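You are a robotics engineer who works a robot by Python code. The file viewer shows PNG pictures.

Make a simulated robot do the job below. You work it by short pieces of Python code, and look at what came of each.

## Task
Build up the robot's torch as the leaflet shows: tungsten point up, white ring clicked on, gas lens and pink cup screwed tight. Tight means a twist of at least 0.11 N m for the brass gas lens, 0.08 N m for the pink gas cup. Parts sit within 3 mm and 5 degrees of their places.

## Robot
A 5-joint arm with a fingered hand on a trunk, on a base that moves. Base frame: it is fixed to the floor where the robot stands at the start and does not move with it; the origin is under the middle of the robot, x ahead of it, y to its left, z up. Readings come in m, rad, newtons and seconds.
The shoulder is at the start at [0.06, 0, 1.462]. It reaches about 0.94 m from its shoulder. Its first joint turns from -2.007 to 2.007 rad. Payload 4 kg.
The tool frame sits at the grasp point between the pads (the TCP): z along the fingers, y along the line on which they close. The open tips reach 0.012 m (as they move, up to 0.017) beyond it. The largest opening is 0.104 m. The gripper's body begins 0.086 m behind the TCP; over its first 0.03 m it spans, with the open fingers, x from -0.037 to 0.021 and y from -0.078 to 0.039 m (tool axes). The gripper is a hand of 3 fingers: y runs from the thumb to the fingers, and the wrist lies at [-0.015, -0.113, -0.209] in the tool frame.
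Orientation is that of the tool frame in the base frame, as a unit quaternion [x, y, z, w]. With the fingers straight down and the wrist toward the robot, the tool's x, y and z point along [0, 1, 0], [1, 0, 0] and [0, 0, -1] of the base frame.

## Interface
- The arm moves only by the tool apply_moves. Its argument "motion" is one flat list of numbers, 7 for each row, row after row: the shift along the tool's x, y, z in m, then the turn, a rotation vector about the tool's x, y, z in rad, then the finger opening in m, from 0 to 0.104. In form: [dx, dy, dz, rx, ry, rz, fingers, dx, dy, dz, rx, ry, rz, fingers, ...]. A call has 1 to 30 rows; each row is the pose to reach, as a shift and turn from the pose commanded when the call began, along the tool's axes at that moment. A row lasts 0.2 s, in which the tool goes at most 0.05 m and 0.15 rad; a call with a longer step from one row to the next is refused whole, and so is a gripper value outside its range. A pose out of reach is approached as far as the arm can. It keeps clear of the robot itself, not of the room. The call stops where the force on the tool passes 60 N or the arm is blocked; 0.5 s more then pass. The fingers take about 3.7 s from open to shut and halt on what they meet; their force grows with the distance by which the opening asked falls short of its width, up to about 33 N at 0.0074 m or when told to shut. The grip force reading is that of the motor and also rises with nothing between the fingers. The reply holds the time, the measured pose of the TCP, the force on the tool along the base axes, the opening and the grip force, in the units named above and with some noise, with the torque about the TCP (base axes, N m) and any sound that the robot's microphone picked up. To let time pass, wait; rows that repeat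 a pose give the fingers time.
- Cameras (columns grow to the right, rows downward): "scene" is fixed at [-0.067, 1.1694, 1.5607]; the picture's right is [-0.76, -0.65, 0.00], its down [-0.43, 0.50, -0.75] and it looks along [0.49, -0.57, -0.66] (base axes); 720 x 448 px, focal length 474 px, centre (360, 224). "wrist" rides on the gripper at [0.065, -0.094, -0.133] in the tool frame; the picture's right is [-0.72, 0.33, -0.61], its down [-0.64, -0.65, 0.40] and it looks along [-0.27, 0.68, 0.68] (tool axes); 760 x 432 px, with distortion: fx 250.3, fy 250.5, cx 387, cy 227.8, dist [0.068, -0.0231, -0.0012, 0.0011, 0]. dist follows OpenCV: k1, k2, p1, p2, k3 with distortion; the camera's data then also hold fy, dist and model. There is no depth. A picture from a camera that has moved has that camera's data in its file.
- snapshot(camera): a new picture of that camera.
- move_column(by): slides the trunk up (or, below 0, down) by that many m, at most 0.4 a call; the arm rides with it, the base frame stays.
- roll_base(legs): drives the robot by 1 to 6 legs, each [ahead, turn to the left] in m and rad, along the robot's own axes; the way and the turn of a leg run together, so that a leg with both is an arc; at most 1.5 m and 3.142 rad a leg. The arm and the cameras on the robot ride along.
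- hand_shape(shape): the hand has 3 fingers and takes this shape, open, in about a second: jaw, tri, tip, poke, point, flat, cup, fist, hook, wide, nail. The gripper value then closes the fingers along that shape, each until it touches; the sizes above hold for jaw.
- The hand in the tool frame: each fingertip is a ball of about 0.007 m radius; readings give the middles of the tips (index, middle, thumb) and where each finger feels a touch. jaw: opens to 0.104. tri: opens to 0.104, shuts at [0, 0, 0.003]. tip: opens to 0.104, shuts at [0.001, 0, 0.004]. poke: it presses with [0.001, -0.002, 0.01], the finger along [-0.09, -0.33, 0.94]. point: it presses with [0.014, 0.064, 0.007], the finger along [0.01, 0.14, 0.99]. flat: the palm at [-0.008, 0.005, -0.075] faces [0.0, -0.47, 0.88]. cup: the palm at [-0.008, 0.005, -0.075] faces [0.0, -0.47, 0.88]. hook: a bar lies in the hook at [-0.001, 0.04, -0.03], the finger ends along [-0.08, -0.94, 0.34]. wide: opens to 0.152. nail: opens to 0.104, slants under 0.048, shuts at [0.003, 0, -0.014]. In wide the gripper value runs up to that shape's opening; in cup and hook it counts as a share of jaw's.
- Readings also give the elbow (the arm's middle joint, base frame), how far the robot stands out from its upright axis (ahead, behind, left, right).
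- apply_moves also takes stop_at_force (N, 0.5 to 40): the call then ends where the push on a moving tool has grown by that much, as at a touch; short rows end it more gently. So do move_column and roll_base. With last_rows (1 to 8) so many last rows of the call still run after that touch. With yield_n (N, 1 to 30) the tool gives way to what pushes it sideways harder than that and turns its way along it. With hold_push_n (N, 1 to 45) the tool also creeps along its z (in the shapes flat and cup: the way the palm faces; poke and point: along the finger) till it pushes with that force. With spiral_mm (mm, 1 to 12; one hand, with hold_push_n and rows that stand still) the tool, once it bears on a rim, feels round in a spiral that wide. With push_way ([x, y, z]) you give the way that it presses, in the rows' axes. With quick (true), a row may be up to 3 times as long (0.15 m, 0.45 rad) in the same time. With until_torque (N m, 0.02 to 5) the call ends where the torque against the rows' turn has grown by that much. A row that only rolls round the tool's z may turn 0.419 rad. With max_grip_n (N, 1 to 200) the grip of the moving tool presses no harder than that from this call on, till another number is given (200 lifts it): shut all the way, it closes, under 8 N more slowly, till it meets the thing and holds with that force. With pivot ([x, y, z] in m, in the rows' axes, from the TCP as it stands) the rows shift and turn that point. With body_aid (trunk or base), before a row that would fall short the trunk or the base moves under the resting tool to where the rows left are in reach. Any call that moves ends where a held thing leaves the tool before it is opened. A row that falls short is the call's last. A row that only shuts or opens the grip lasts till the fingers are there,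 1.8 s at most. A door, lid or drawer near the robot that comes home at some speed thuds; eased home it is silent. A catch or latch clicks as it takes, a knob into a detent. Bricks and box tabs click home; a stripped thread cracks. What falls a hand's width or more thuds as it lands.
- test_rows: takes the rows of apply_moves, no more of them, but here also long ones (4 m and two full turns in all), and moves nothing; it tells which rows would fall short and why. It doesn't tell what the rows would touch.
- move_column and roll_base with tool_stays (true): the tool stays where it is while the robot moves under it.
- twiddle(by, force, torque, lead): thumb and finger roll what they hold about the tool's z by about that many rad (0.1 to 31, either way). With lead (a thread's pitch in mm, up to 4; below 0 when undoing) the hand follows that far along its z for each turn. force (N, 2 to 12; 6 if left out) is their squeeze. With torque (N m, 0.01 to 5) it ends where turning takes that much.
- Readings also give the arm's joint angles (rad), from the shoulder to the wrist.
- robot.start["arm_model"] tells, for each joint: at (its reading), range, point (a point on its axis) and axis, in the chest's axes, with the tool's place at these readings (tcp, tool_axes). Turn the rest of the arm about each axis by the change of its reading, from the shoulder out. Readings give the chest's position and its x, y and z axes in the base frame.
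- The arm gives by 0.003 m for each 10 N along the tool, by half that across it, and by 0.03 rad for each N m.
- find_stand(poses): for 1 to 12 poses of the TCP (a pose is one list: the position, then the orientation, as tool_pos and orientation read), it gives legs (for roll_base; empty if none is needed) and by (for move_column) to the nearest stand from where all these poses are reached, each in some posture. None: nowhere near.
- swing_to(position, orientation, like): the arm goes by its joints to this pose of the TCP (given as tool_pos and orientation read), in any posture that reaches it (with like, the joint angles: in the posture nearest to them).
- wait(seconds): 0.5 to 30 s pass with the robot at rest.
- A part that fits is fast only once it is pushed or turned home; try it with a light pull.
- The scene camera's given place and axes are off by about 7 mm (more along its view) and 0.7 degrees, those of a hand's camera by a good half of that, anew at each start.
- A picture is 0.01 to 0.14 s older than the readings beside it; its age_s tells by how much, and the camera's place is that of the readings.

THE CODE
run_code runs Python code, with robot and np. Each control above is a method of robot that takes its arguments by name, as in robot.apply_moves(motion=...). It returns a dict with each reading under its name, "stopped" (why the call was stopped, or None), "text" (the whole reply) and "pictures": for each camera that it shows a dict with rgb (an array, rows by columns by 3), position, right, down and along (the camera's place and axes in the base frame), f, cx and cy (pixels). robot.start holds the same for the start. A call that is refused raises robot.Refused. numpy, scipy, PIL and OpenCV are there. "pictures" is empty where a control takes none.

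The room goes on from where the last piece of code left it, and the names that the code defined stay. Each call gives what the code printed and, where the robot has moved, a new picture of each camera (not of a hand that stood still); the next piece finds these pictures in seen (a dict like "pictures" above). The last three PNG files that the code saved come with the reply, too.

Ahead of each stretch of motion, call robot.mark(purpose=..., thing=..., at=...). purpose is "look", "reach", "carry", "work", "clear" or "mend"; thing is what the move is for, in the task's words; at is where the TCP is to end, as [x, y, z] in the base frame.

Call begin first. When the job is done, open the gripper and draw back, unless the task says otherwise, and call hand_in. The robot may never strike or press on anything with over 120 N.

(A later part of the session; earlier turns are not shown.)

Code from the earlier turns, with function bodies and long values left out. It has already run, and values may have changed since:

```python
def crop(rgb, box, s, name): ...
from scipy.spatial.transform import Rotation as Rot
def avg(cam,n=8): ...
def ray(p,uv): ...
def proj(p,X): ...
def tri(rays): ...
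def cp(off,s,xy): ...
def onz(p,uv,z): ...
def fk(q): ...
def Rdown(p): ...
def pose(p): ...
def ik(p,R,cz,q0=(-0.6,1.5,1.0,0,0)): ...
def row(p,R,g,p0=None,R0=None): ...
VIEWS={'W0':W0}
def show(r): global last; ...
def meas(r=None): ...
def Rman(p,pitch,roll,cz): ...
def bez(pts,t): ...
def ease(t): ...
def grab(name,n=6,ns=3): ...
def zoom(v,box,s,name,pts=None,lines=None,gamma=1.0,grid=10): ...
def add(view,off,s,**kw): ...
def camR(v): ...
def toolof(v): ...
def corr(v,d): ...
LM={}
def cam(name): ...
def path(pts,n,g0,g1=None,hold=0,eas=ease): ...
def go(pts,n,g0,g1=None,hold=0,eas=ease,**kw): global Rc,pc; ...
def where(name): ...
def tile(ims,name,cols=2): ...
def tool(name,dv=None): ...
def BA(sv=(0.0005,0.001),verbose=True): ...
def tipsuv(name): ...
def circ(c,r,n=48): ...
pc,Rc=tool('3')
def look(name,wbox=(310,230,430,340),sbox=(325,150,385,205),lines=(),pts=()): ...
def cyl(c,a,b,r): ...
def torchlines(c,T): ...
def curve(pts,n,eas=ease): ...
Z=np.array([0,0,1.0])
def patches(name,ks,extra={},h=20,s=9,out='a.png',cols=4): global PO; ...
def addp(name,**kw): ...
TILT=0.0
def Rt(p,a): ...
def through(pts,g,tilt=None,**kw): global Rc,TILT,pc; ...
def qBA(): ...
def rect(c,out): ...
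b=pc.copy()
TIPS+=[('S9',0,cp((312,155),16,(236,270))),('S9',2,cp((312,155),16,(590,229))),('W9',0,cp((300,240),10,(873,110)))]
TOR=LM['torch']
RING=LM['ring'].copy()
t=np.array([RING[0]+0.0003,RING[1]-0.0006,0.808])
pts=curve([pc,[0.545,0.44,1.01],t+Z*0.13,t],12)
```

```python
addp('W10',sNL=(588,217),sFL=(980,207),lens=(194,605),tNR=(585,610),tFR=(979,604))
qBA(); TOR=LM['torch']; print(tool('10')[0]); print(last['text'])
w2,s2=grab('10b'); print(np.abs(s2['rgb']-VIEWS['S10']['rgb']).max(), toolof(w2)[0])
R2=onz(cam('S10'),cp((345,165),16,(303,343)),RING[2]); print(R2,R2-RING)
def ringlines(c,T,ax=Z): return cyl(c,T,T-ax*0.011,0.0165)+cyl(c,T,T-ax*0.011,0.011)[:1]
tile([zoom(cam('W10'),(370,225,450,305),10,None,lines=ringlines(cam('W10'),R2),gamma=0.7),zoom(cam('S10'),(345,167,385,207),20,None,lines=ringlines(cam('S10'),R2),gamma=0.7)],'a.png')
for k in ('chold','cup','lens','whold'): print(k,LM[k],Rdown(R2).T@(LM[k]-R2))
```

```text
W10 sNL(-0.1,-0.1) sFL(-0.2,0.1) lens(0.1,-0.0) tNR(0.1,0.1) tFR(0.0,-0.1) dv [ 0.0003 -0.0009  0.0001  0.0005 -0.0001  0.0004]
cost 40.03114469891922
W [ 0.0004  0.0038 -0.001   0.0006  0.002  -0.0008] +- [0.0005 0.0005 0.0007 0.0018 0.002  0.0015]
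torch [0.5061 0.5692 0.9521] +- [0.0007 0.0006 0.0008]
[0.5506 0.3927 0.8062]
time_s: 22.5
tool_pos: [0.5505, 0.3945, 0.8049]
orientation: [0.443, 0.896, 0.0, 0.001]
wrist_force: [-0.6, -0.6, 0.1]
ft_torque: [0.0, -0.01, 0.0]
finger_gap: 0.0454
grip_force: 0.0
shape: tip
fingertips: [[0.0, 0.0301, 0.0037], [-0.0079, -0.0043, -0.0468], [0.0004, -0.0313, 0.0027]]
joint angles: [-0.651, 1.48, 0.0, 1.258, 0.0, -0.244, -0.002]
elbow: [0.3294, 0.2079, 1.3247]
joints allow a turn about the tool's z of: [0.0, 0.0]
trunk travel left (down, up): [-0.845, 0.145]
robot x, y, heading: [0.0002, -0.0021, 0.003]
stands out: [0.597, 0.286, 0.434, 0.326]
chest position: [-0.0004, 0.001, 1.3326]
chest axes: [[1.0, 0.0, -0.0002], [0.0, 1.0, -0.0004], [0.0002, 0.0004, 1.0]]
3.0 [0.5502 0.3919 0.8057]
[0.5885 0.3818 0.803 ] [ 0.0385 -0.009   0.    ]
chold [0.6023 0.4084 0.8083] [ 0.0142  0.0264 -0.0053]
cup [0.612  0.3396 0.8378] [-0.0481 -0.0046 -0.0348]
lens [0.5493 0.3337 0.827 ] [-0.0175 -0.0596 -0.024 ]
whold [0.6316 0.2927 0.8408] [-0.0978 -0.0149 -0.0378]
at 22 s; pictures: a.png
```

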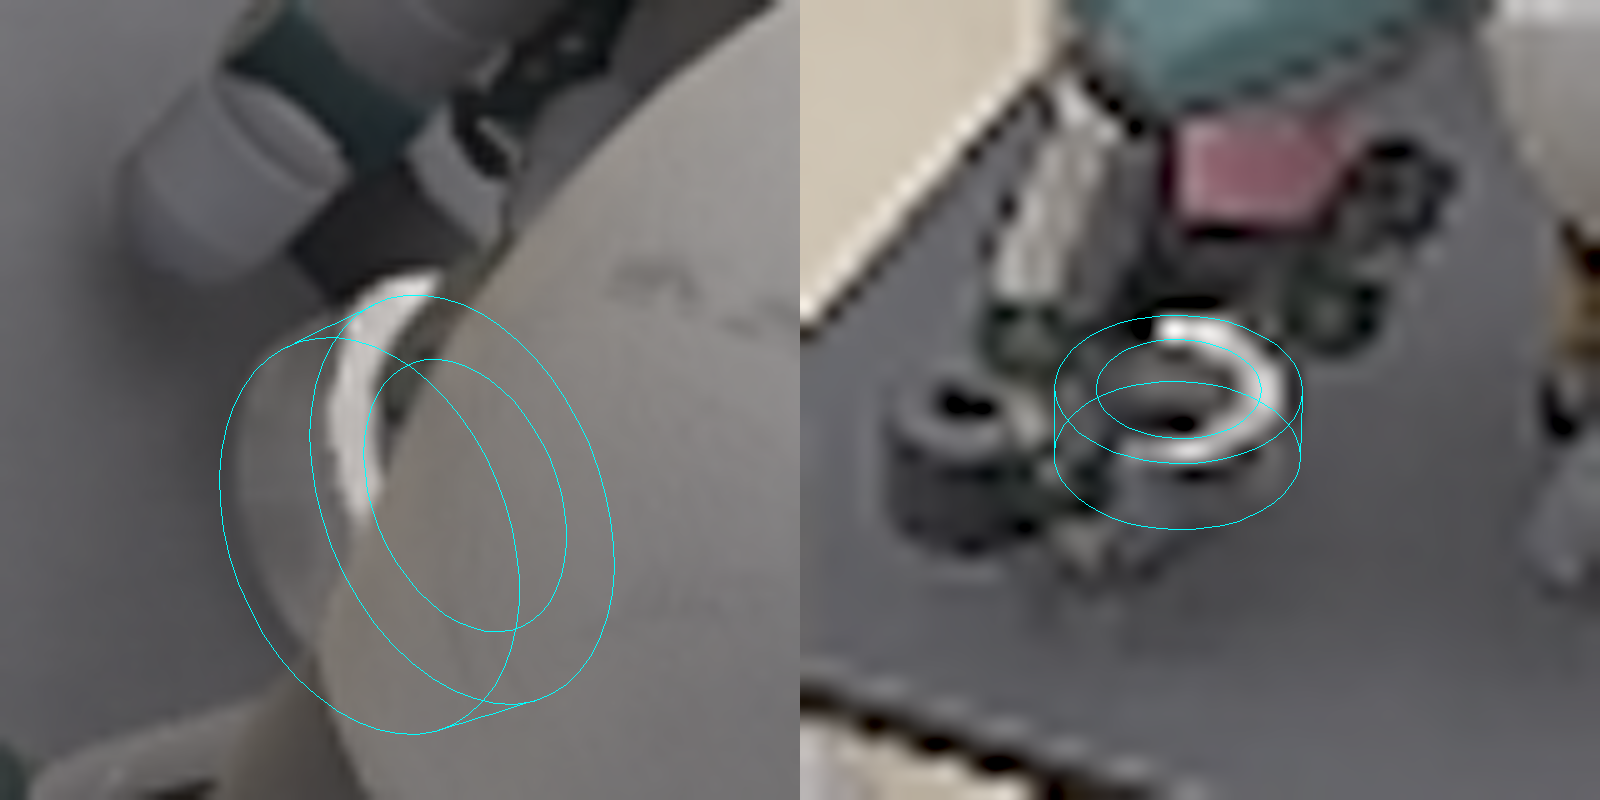

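```python
ROLL=0.0; AX=np.array([0,0.6018,0.7987]); WR=np.array([-0.0151,-0.1135,-0.2092])
def Rg(p,a,phi):
    L=Rot.from_rotvec(AX*phi).as_matrix(); y=L[:,1]
    L=Rot.from_rotvec([a-np.arctan2(y[2],y[1]),0,0]).as_matrix()@L
    d=np.array(p[:2])-np.array([0.06,0.0008]); r=np.linalg.norm(d)
    psi=np.arctan2(d[1],d[0])-np.arcsin(-(L@WR)[0]/r); c,s=np.cos(psi),np.sin(psi)
    return np.array([[-s,c,0],[c,s,0],[0,0,-1]]).T@L
def through(pts,g,tilt=None,roll=None,test=False,**kw):
    global pc,Rc,TILT,ROLL
    n=len(pts); gs=g if hasattr(g,'__len__') else [g]*n; rows=[]
    def ramp(a0,a1):
        a1=a0 if a1 is None else a1
        return a1 if hasattr(a1,'__len__') else [a0+(a1-a0)*(i+1)/n for i in range(n)]
    ts,rs=ramp(TILT,tilt),ramp(ROLL,roll)
    for p,gg,a,b in zip(pts,gs,ts,rs): rows+=row(p,Rg(p,a,b),gg)
    if test: print(robot.test_rows(motion=rows)['text']); return
    r=show(robot.apply_moves(motion=rows,**kw)); pc=np.array(pts[-1],float); TILT=ts[-1]; ROLL=rs[-1]; Rc=Rg(pc,TILT,ROLL); return r
R2=np.array([0.592,0.382,0.803])
robot.mark(purpose='mend',thing='white ring',at=[0.592,0.382,0.803])
t=R2+[0,-0.001,0.027]
pts=[pc+Z*0.008,pc+Z*0.018]+curve([pc+Z*0.018,pc+Z*0.03,t+Z*0.005,t],6)
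rl=[0,0.02,0.06,0.12,0.19,0.25,0.29,0.30]
through(pts,0.046,roll=rl,test=True)
through(pts,[0.046]*4+[0.042]*4,roll=rl)
w,s=grab('11'); p,R=where('11'); print(R)
look('11',wbox=(310,230,430,340),sbox=(335,155,395,205),pts=[R2])
patches('W11',['sNL','sFL','chold','lens','tNR','tFR','cup','whold'],h=28,s=7,out='c.png')
```

```text
every row is in reach
fingertips at the last pose, as now bent (base frame): [[0.62, 0.393, 0.825], [0.593, 0.366, 0.874], [0.562, 0.373, 0.826]]
time_s: 24.3
tool_pos: [0.5905, 0.3833, 0.8281]
orientation: [0.572, 0.815, 0.053, -0.074]
wrist_force: [0.5, -0.1, -0.2]
ft_torque: [0.0, 0.0, 0.03]
finger_gap: 0.0421
grip_force: 0.0
shape: tip
fingertips: [[0.0003, 0.0278, 0.0043], [-0.0079, -0.0043, -0.0468], [-0.001, -0.0286, 0.0029]]
joint angles: [-0.586, 1.459, 0.0, 1.227, 0.0, -0.213, 0.298]
joints allow a turn about the tool's z of: [0.0, 0.0]
robot x, y, heading: [0.0002, -0.0021, 0.003]
chest position: [-0.0006, 0.0007, 1.3326] 
stopped: None 

tool by camera [0.5905 0.3828 0.8298] - commanded [-0.0015  0.0018 -0.0002] tilt [-0.0254  0.1831  0.2518]
[[-0.3358  0.94   -0.0606]
 [ 0.9239  0.3412  0.1731]
 [ 0.1834  0.0021 -0.983 ]]
at 24 s; pictures: scene, wrist, a.png, b.png, c.png
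```

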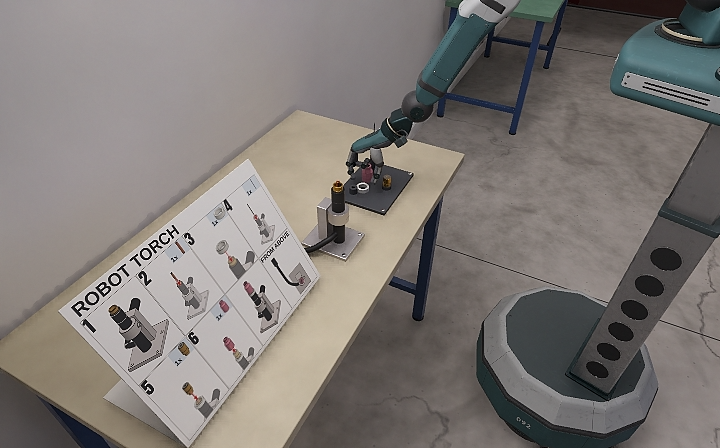

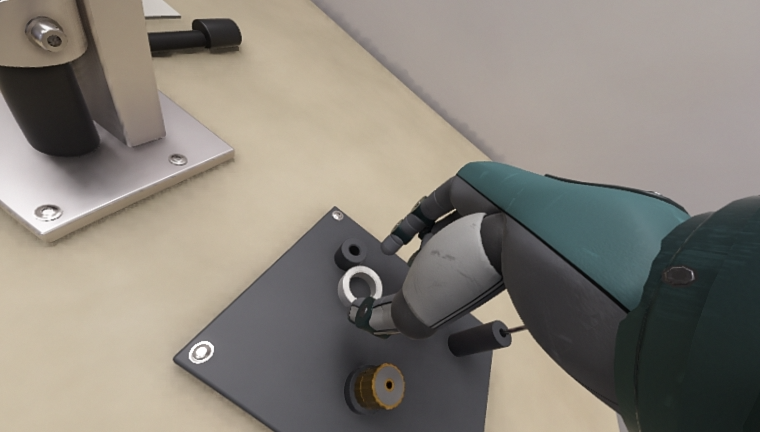

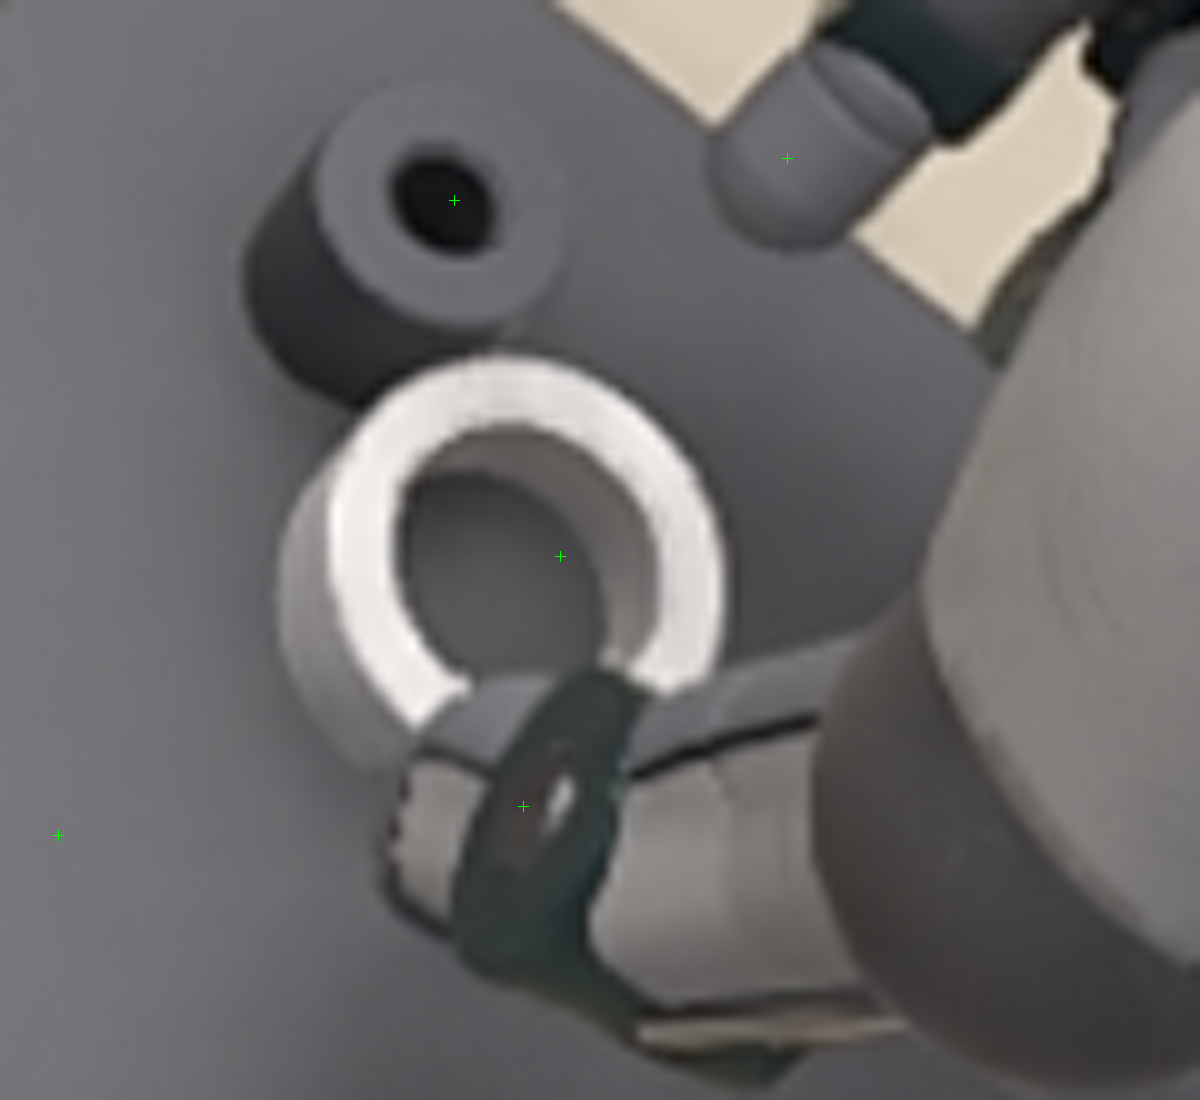

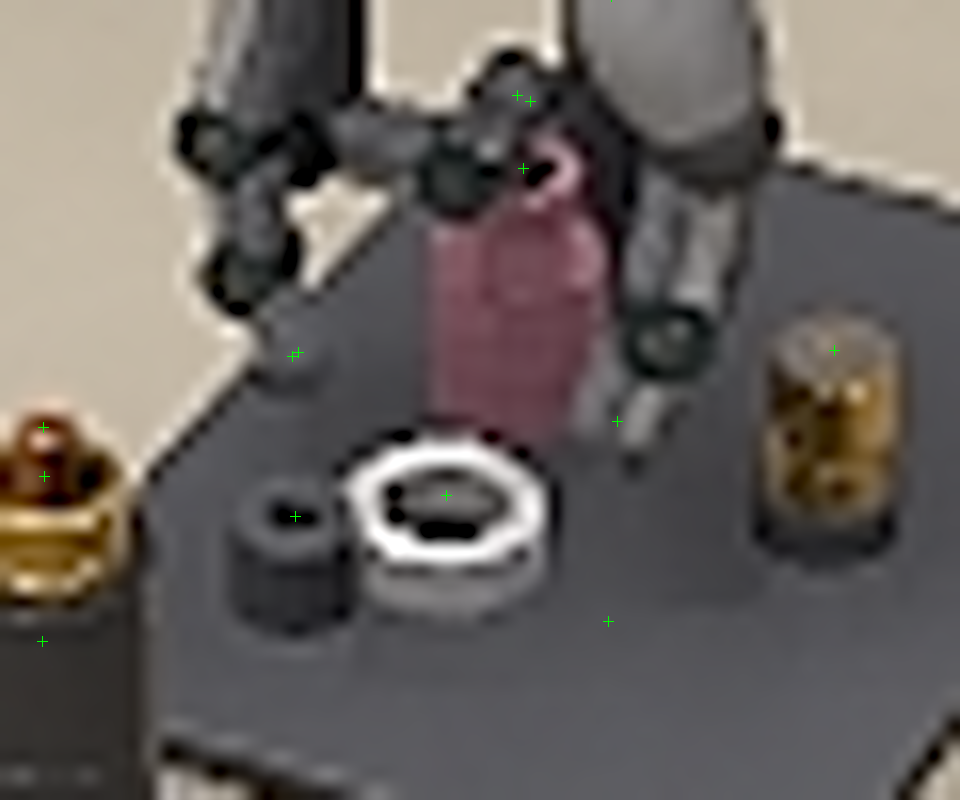

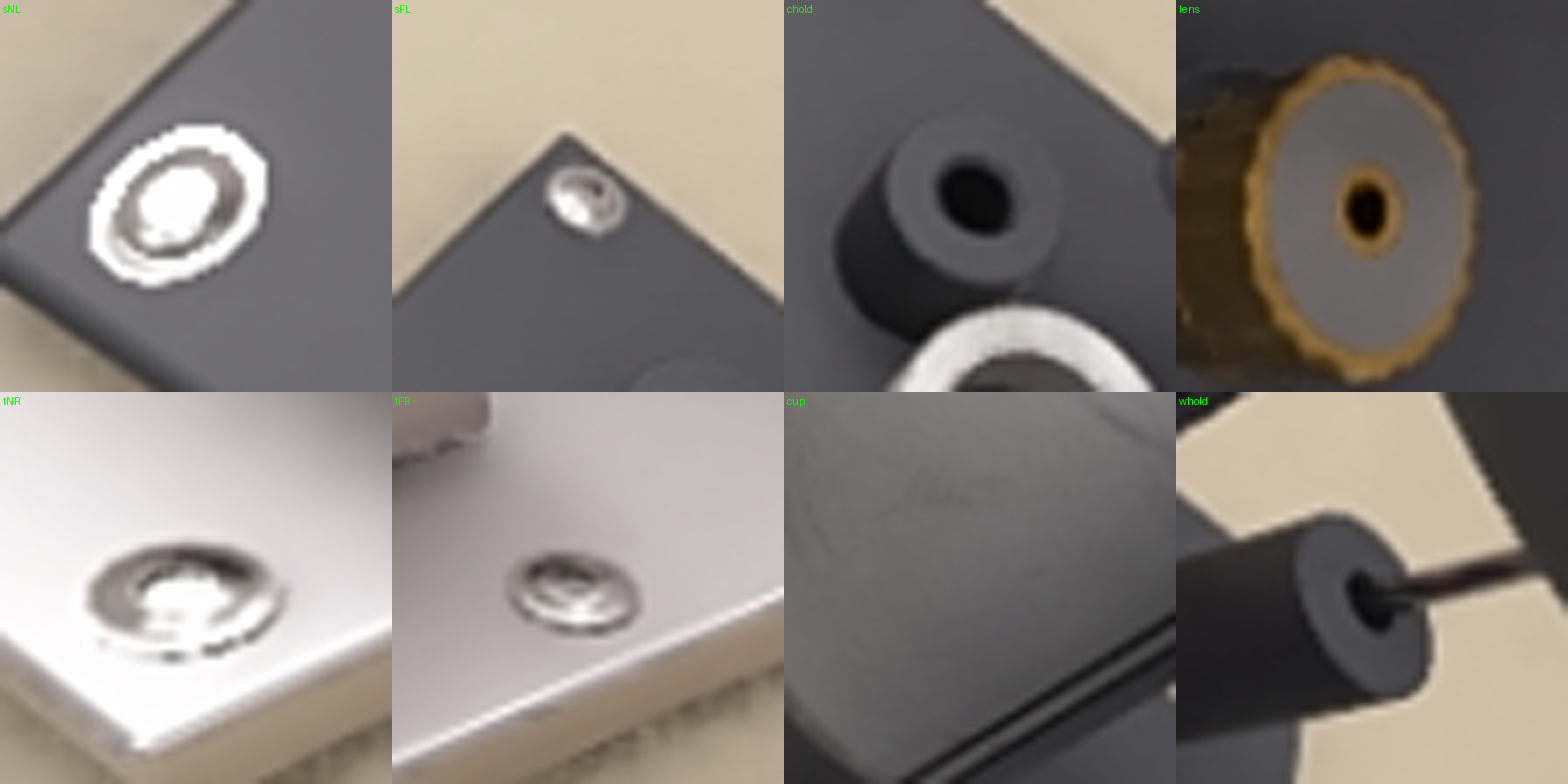

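```python
addp('W11',sNL=(180,205),sFL=(586,200),chold=(975,196),lens=(1367,210),tNR=(186,600),tFR=(574,592),whold=(1370,601))
add('W11',(310,230),10,ring2=(526,561)); add('S0',(335,155),16,ring2=(448,503))
qBA(); TOR=LM['torch']; R2=LM['ring2']; p,R=tool('11'); print(R2,p)
mid=p+R@[0.0,-0.0004,0.0036]; want=np.array([R2[0],R2[1],0.7995]); d=want-mid; print(d)
t=pc+d
through([np.r_[t[:2],pc[2]-0.006],t+Z*0.014,t+Z*0.008,t+Z*0.003,t],0.042,stop_at_force=3)
w,s=grab('12'); p,R=where('12')
look('12',wbox=(320,220,440,330),sbox=(335,160,395,210))
```

```text
W11 sNL(0.0,0.0) sFL(0.0,-0.1) chold(0.0,0.4) lens(-0.0,-0.0) tNR(-0.1,-0.1) tFR(0.2,0.1) whold(-0.0,-0.2) ring2(-0.0,0.0) dv [ 0.0007 -0.0003  0.0004 -0.0001 -0.0003 -0.0001]
cost 43.78014803369207
W [ 0.0005  0.0036 -0.001   0.0002  0.0014 -0.0007] +- [0.0005 0.0005 0.0007 0.0018 0.0019 0.0015]
torch [0.506  0.5693 0.9521] +- [0.0007 0.0006 0.0008]
[0.5904 0.3833 0.8029] [0.5913 0.3826 0.83  ]
[-0.0003  0.0003 -0.0269]
time_s: 26.3
tool_pos: [0.5914, 0.3817, 0.8018]
orientation: [0.572, 0.815, 0.053, -0.074]
wrist_force: [0.0, -0.4, 1.0]
ft_torque: [-0.02, 0.03, 0.02]
finger_gap: 0.0426
grip_force: 0.2
shape: tip
fingertips: [[0.0003, 0.0278, 0.0043], [-0.0079, -0.0043, -0.0468], [-0.001, -0.0286, 0.0029]]
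touch: [-, -, [-0.0056, -0.0314, 0.0105]]
joint angles: [-0.586, 1.538, 0.0, 1.145, 0.0, -0.209, 0.298]
joints allow a turn about the tool's z of: [0.0, 0.0]
robot x, y, heading: [0.0002, -0.0021, 0.003]
chest position: [-0.0006, 0.0007, 1.3326]
stopped in row 5: the force on the tool changed by as much as was asked; the commanded pose now lies on the row's line, as far along as the tool got 
stopped: stopped in row 5: the force on the tool changed by as much as was asked; the commanded pose now lies on the row's line, as far along as the tool got 

tool by camera [0.5912 0.3818 0.8028] - commanded [-0.0005  0.0006 -0.0002] tilt [-0.0258  0.1812  0.2504]
at 26 s; pictures: scene, wrist, a.png, b.png
```

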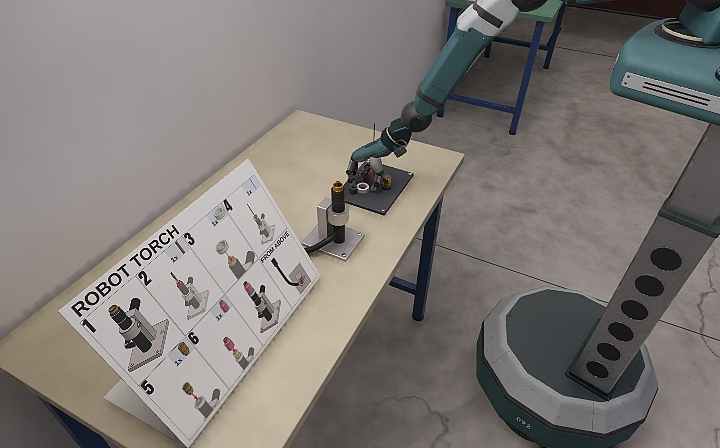

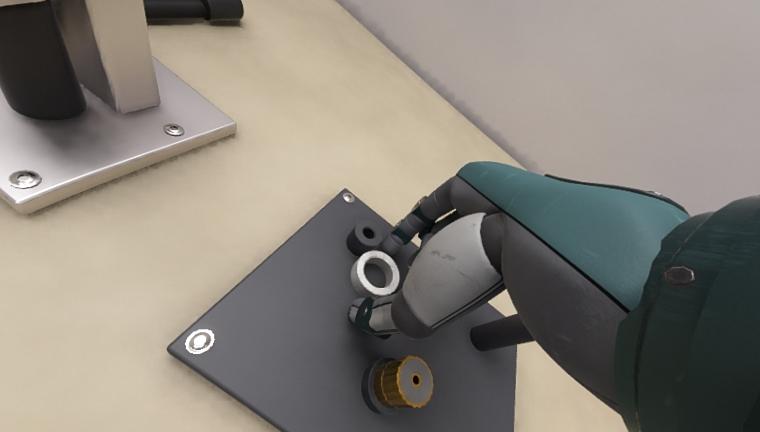

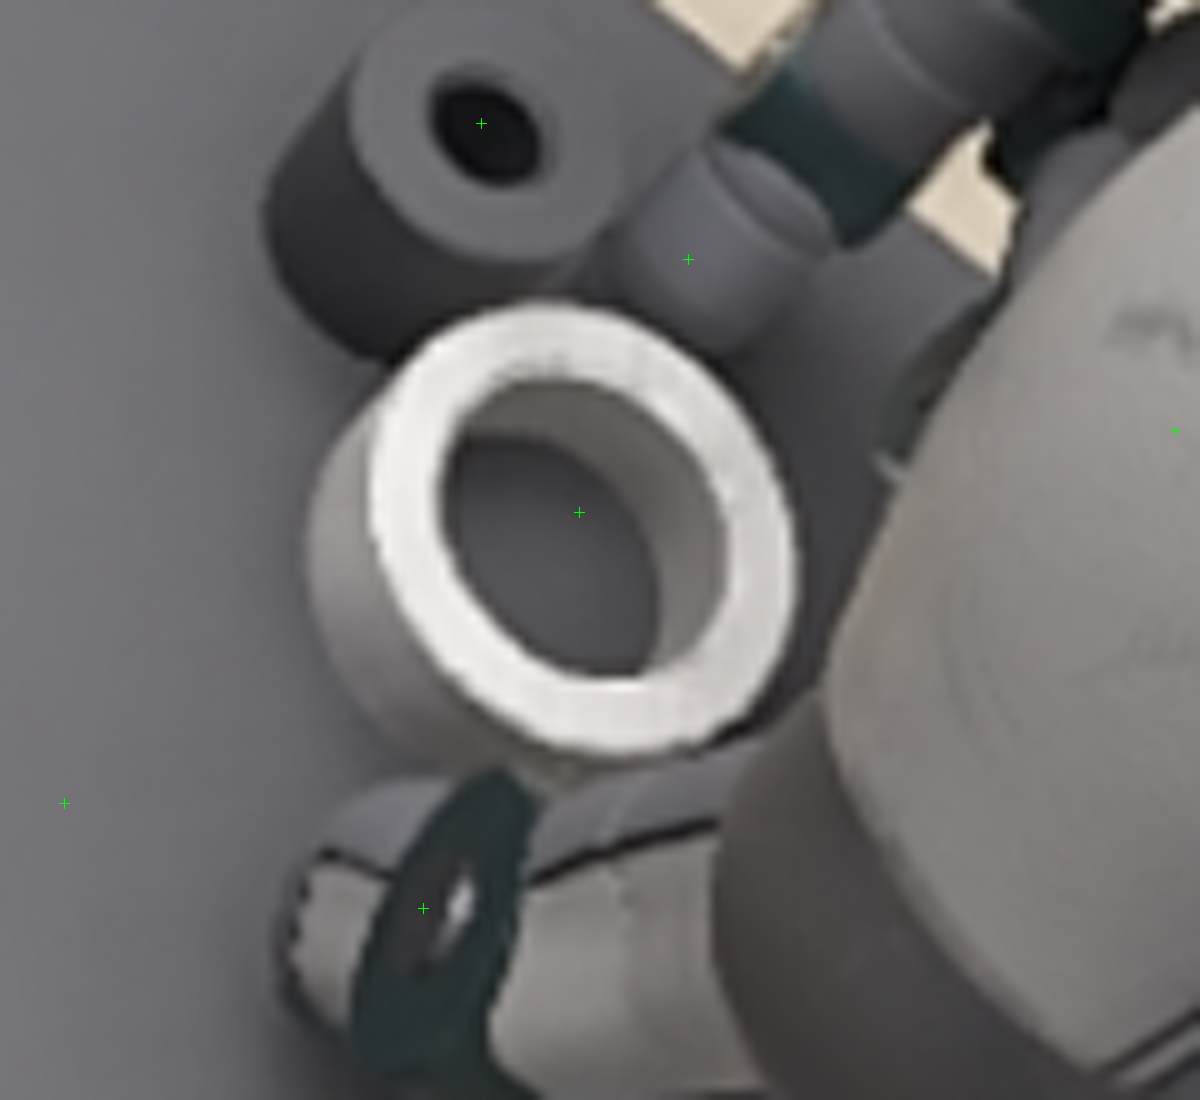

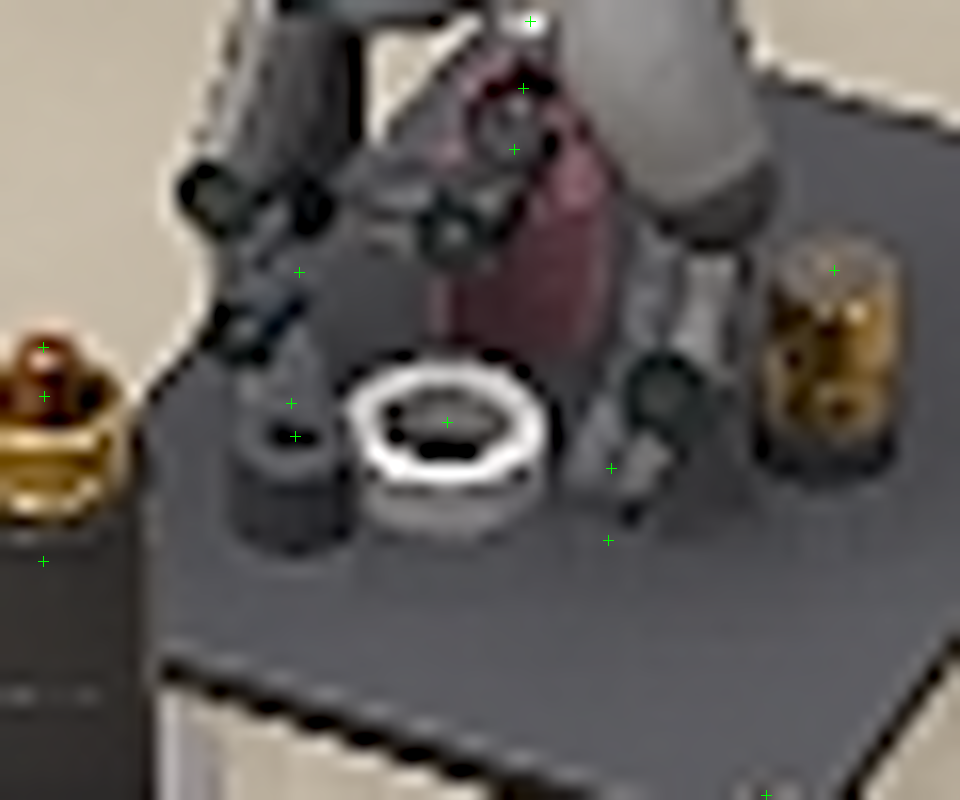

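```python
robot.mark(purpose='reach',thing='white ring',at=[0.591,0.382,0.803])
t=pc+Z*0.0007
through([t,t,t],0.0,max_grip_n=16)
w,s=grab('13'); p,R=where('13')
look('13',wbox=(320,220,440,330),sbox=(335,160,395,210))
```

```text
time_s: 28.2
tool_pos: [0.5901, 0.3835, 0.8031]
orientation: [0.572, 0.815, 0.053, -0.074]
wrist_force: [-0.2, 0.9, 0.4]
mean force: [0.02, -0.13, -0.31]
ft_torque: [-0.01, 0.02, 0.01]
finger_gap: 0.0286
grip_force: 16.0
shape: tip
fingertips: [[0.0009, 0.0192, 0.0043], [-0.0077, -0.0042, -0.0567], [0.0011, -0.0217, 0.0031]]
touch: [[-0.0002, 0.0148, 0.004], -, [0.0004, -0.0177, 0.0034]]
joint angles: [-0.586, 1.534, 0.0, 1.148, 0.0, -0.211, 0.298]
joints allow a turn about the tool's z of: [0.0, 0.0]
robot x, y, heading: [0.0002, -0.0021, 0.003]
chest position: [-0.0005, 0.0008, 1.3326] 
stopped: None 

tool by camera [0.5913 0.3821 0.8041] - commanded [-0.0005  0.0009  0.0003] tilt [-0.0264  0.1818  0.2498]
at 28 s; pictures: scene, wrist, a.png, b.png
```

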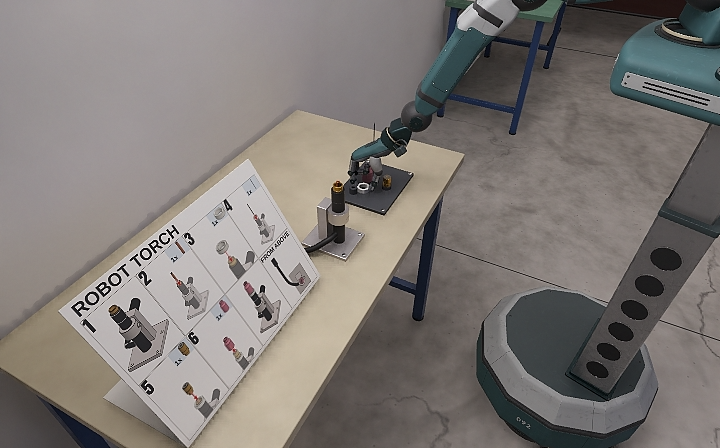

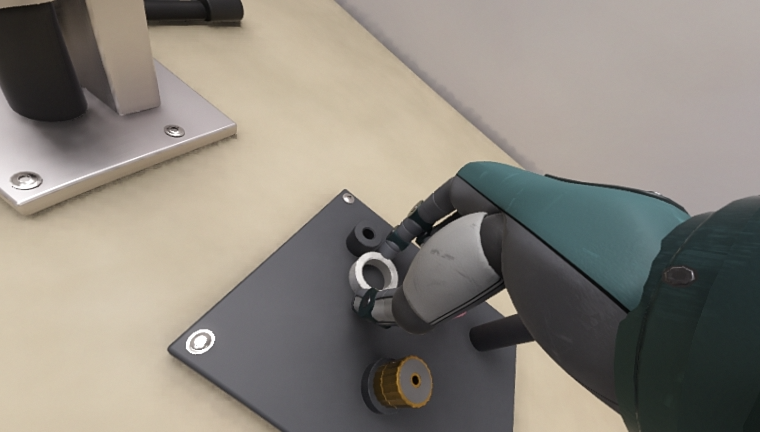

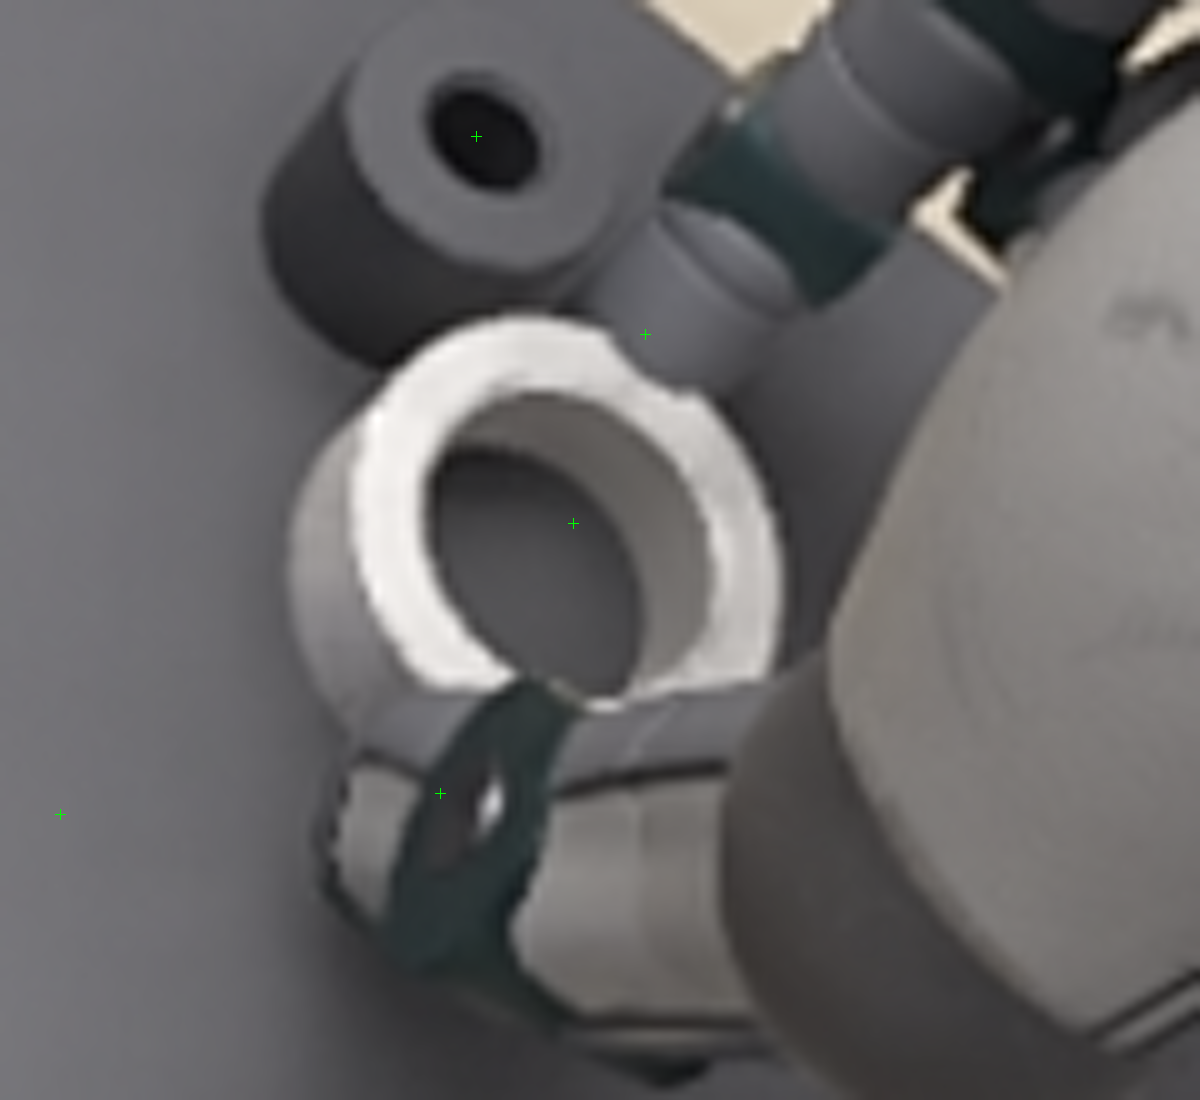

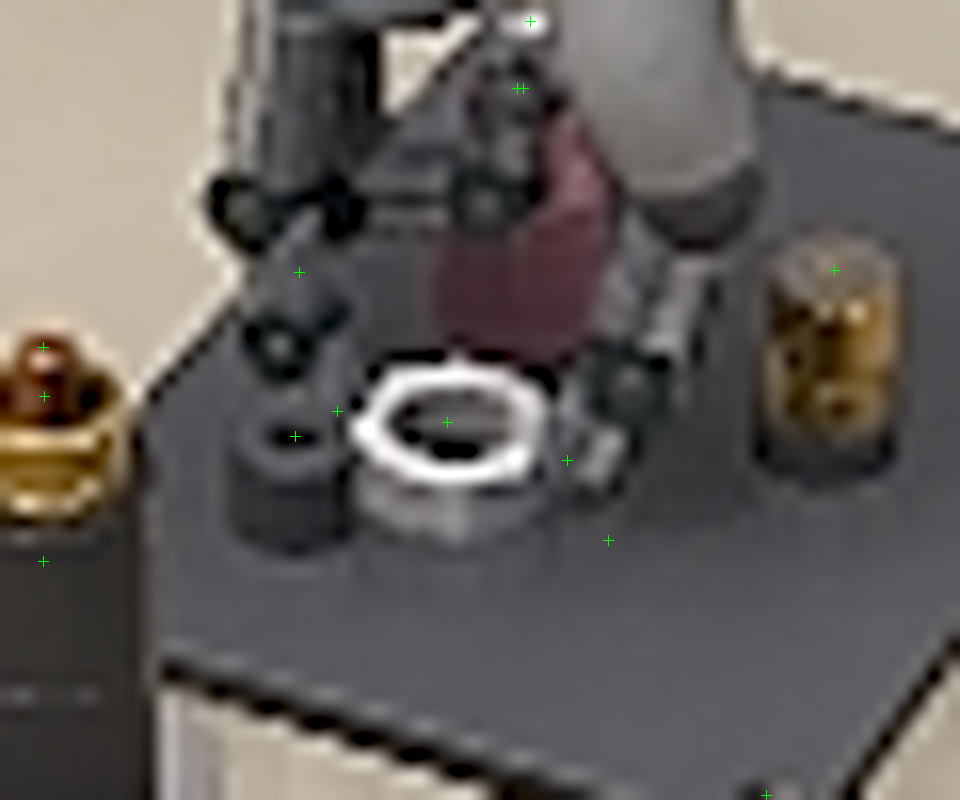

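```python
robot.mark(purpose='carry',thing='white ring',at=[0.507,0.569,0.955])
t=np.array([TOR[0]+0.0018,TOR[1]-0.0005,0.980])
up=[pc+Z*0.005,pc+Z*0.015,pc+Z*0.032]
pts=up+curve([up[-1],np.r_[pc[:2],1.0],t+[0.01,-0.02,0.04],t+Z*0.018],12)+[t+Z*0.009,t+Z*0.003,t]
through(pts,0.0)
w,s=grab('14'); p,R=where('14')
look('14',wbox=(310,230,430,330),sbox=(312,155,362,215))
patches('W14',['tNR','tNL','tFR','sFL'],out='c.png')
```

```text
time_s: 32.2
tool_pos: [0.5054, 0.5708, 0.9776]
orientation: [0.45, 0.888, 0.042, -0.082]
wrist_force: [-0.1, 0.2, -0.2]
ft_torque: [0.03, 0.04, 0.01]
finger_gap: 0.0286
grip_force: 16.2
shape: tip
fingertips: [[0.0009, 0.0192, 0.0043], [-0.0076, -0.0027, -0.0593], [0.0011, -0.0217, 0.0031]]
touch: [[0.0004, 0.0148, 0.003], -, [0.0009, -0.0173, 0.0028]]
joint angles: [-0.873, 1.215, 0.0, 1.175, 0.0, 0.084, 0.302]
joints allow a turn about the tool's z of: [0.0, 0.0]
robot x, y, heading: [0.0002, -0.0021, 0.003]
chest position: [-0.0004, 0.001, 1.3326] 
stopped: None 

tool by camera [0.5064 0.5693 0.9804] - commanded [-0.0014  0.0005  0.0004] tilt [-0.0258  0.1841  0.2505]
at 32 s; pictures: scene, wrist, a.png, b.png, c.png
```

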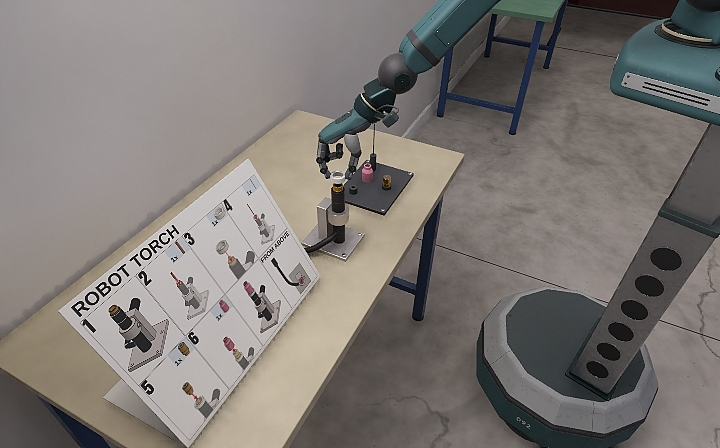

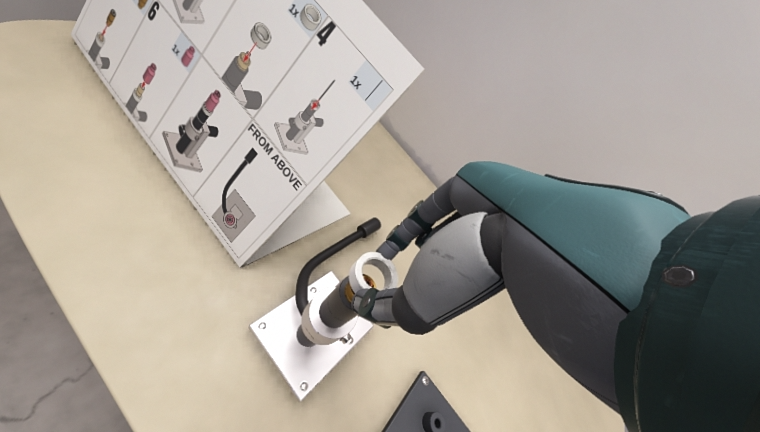

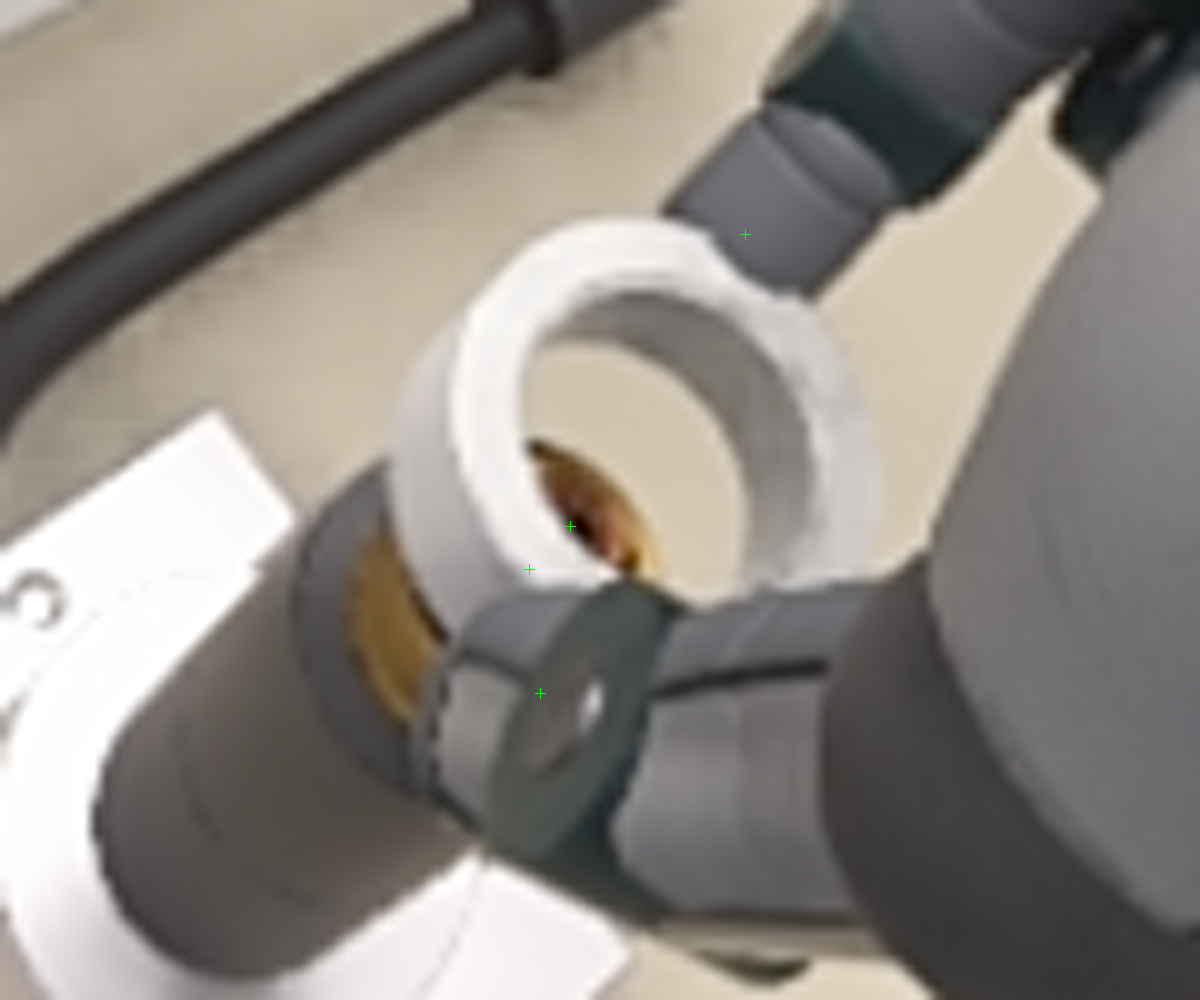

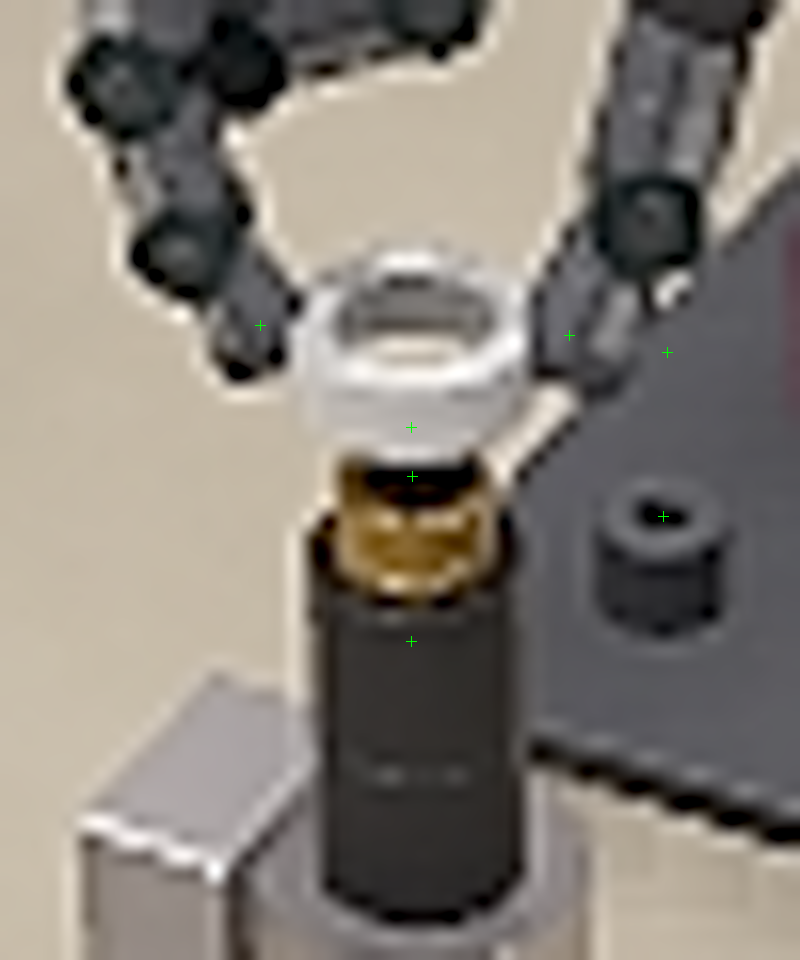

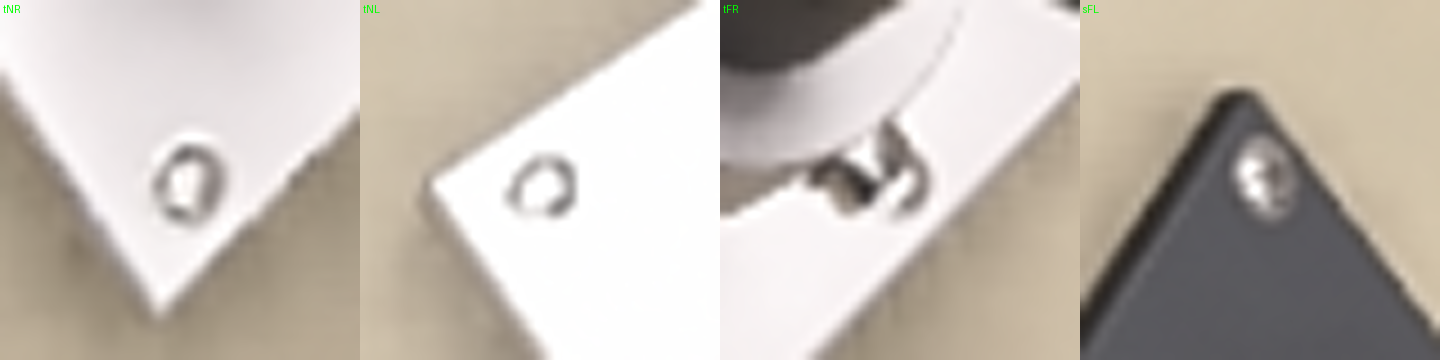

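```python
addp('W14',tNR=(190,185),tNL=(542,187),sFL=(1266,178))
qBA(); TOR=LM['torch']; p,R=tool('14')
C,e=tri([ray(cam('W14'),cp((310,230),10,(668,437))),ray(cam('S14'),cp((312,155),16,(415,322)))]); print(C-TOR,e,R.T@(C-p))
tile([zoom(cam('W14'),(325,245,405,325),10,None,lines=ringlines(cam('W14'),C)+torchlines(cam('W14'),TOR)),zoom(cam('S14'),(318,162,358,202),20,None,lines=ringlines(cam('S14'),C)+torchlines(cam('S14'),TOR))],'a.png')
rect(cam('W14'),'b.png')
```

```text
W14 tNR(-0.1,-0.2) tNL(0.1,0.1) sFL(0.1,0.1) dv [-0.0001 -0.0001 -0.0001 -0.0003  0.0006  0.0005]
cost 44.66502562593293
W [ 0.0005  0.0037 -0.001   0.0003  0.0017 -0.0006] +- [0.0005 0.0005 0.0007 0.0017 0.0018 0.0015]
torch [0.506  0.5692 0.9522] +- [0.0007 0.0005 0.0008]
[-0.0013  0.0005  0.0262] [0.0002, 0.0002] [ 0.0008 -0.0011  0.0023]
at 32 s; pictures: a.png, b.png
```

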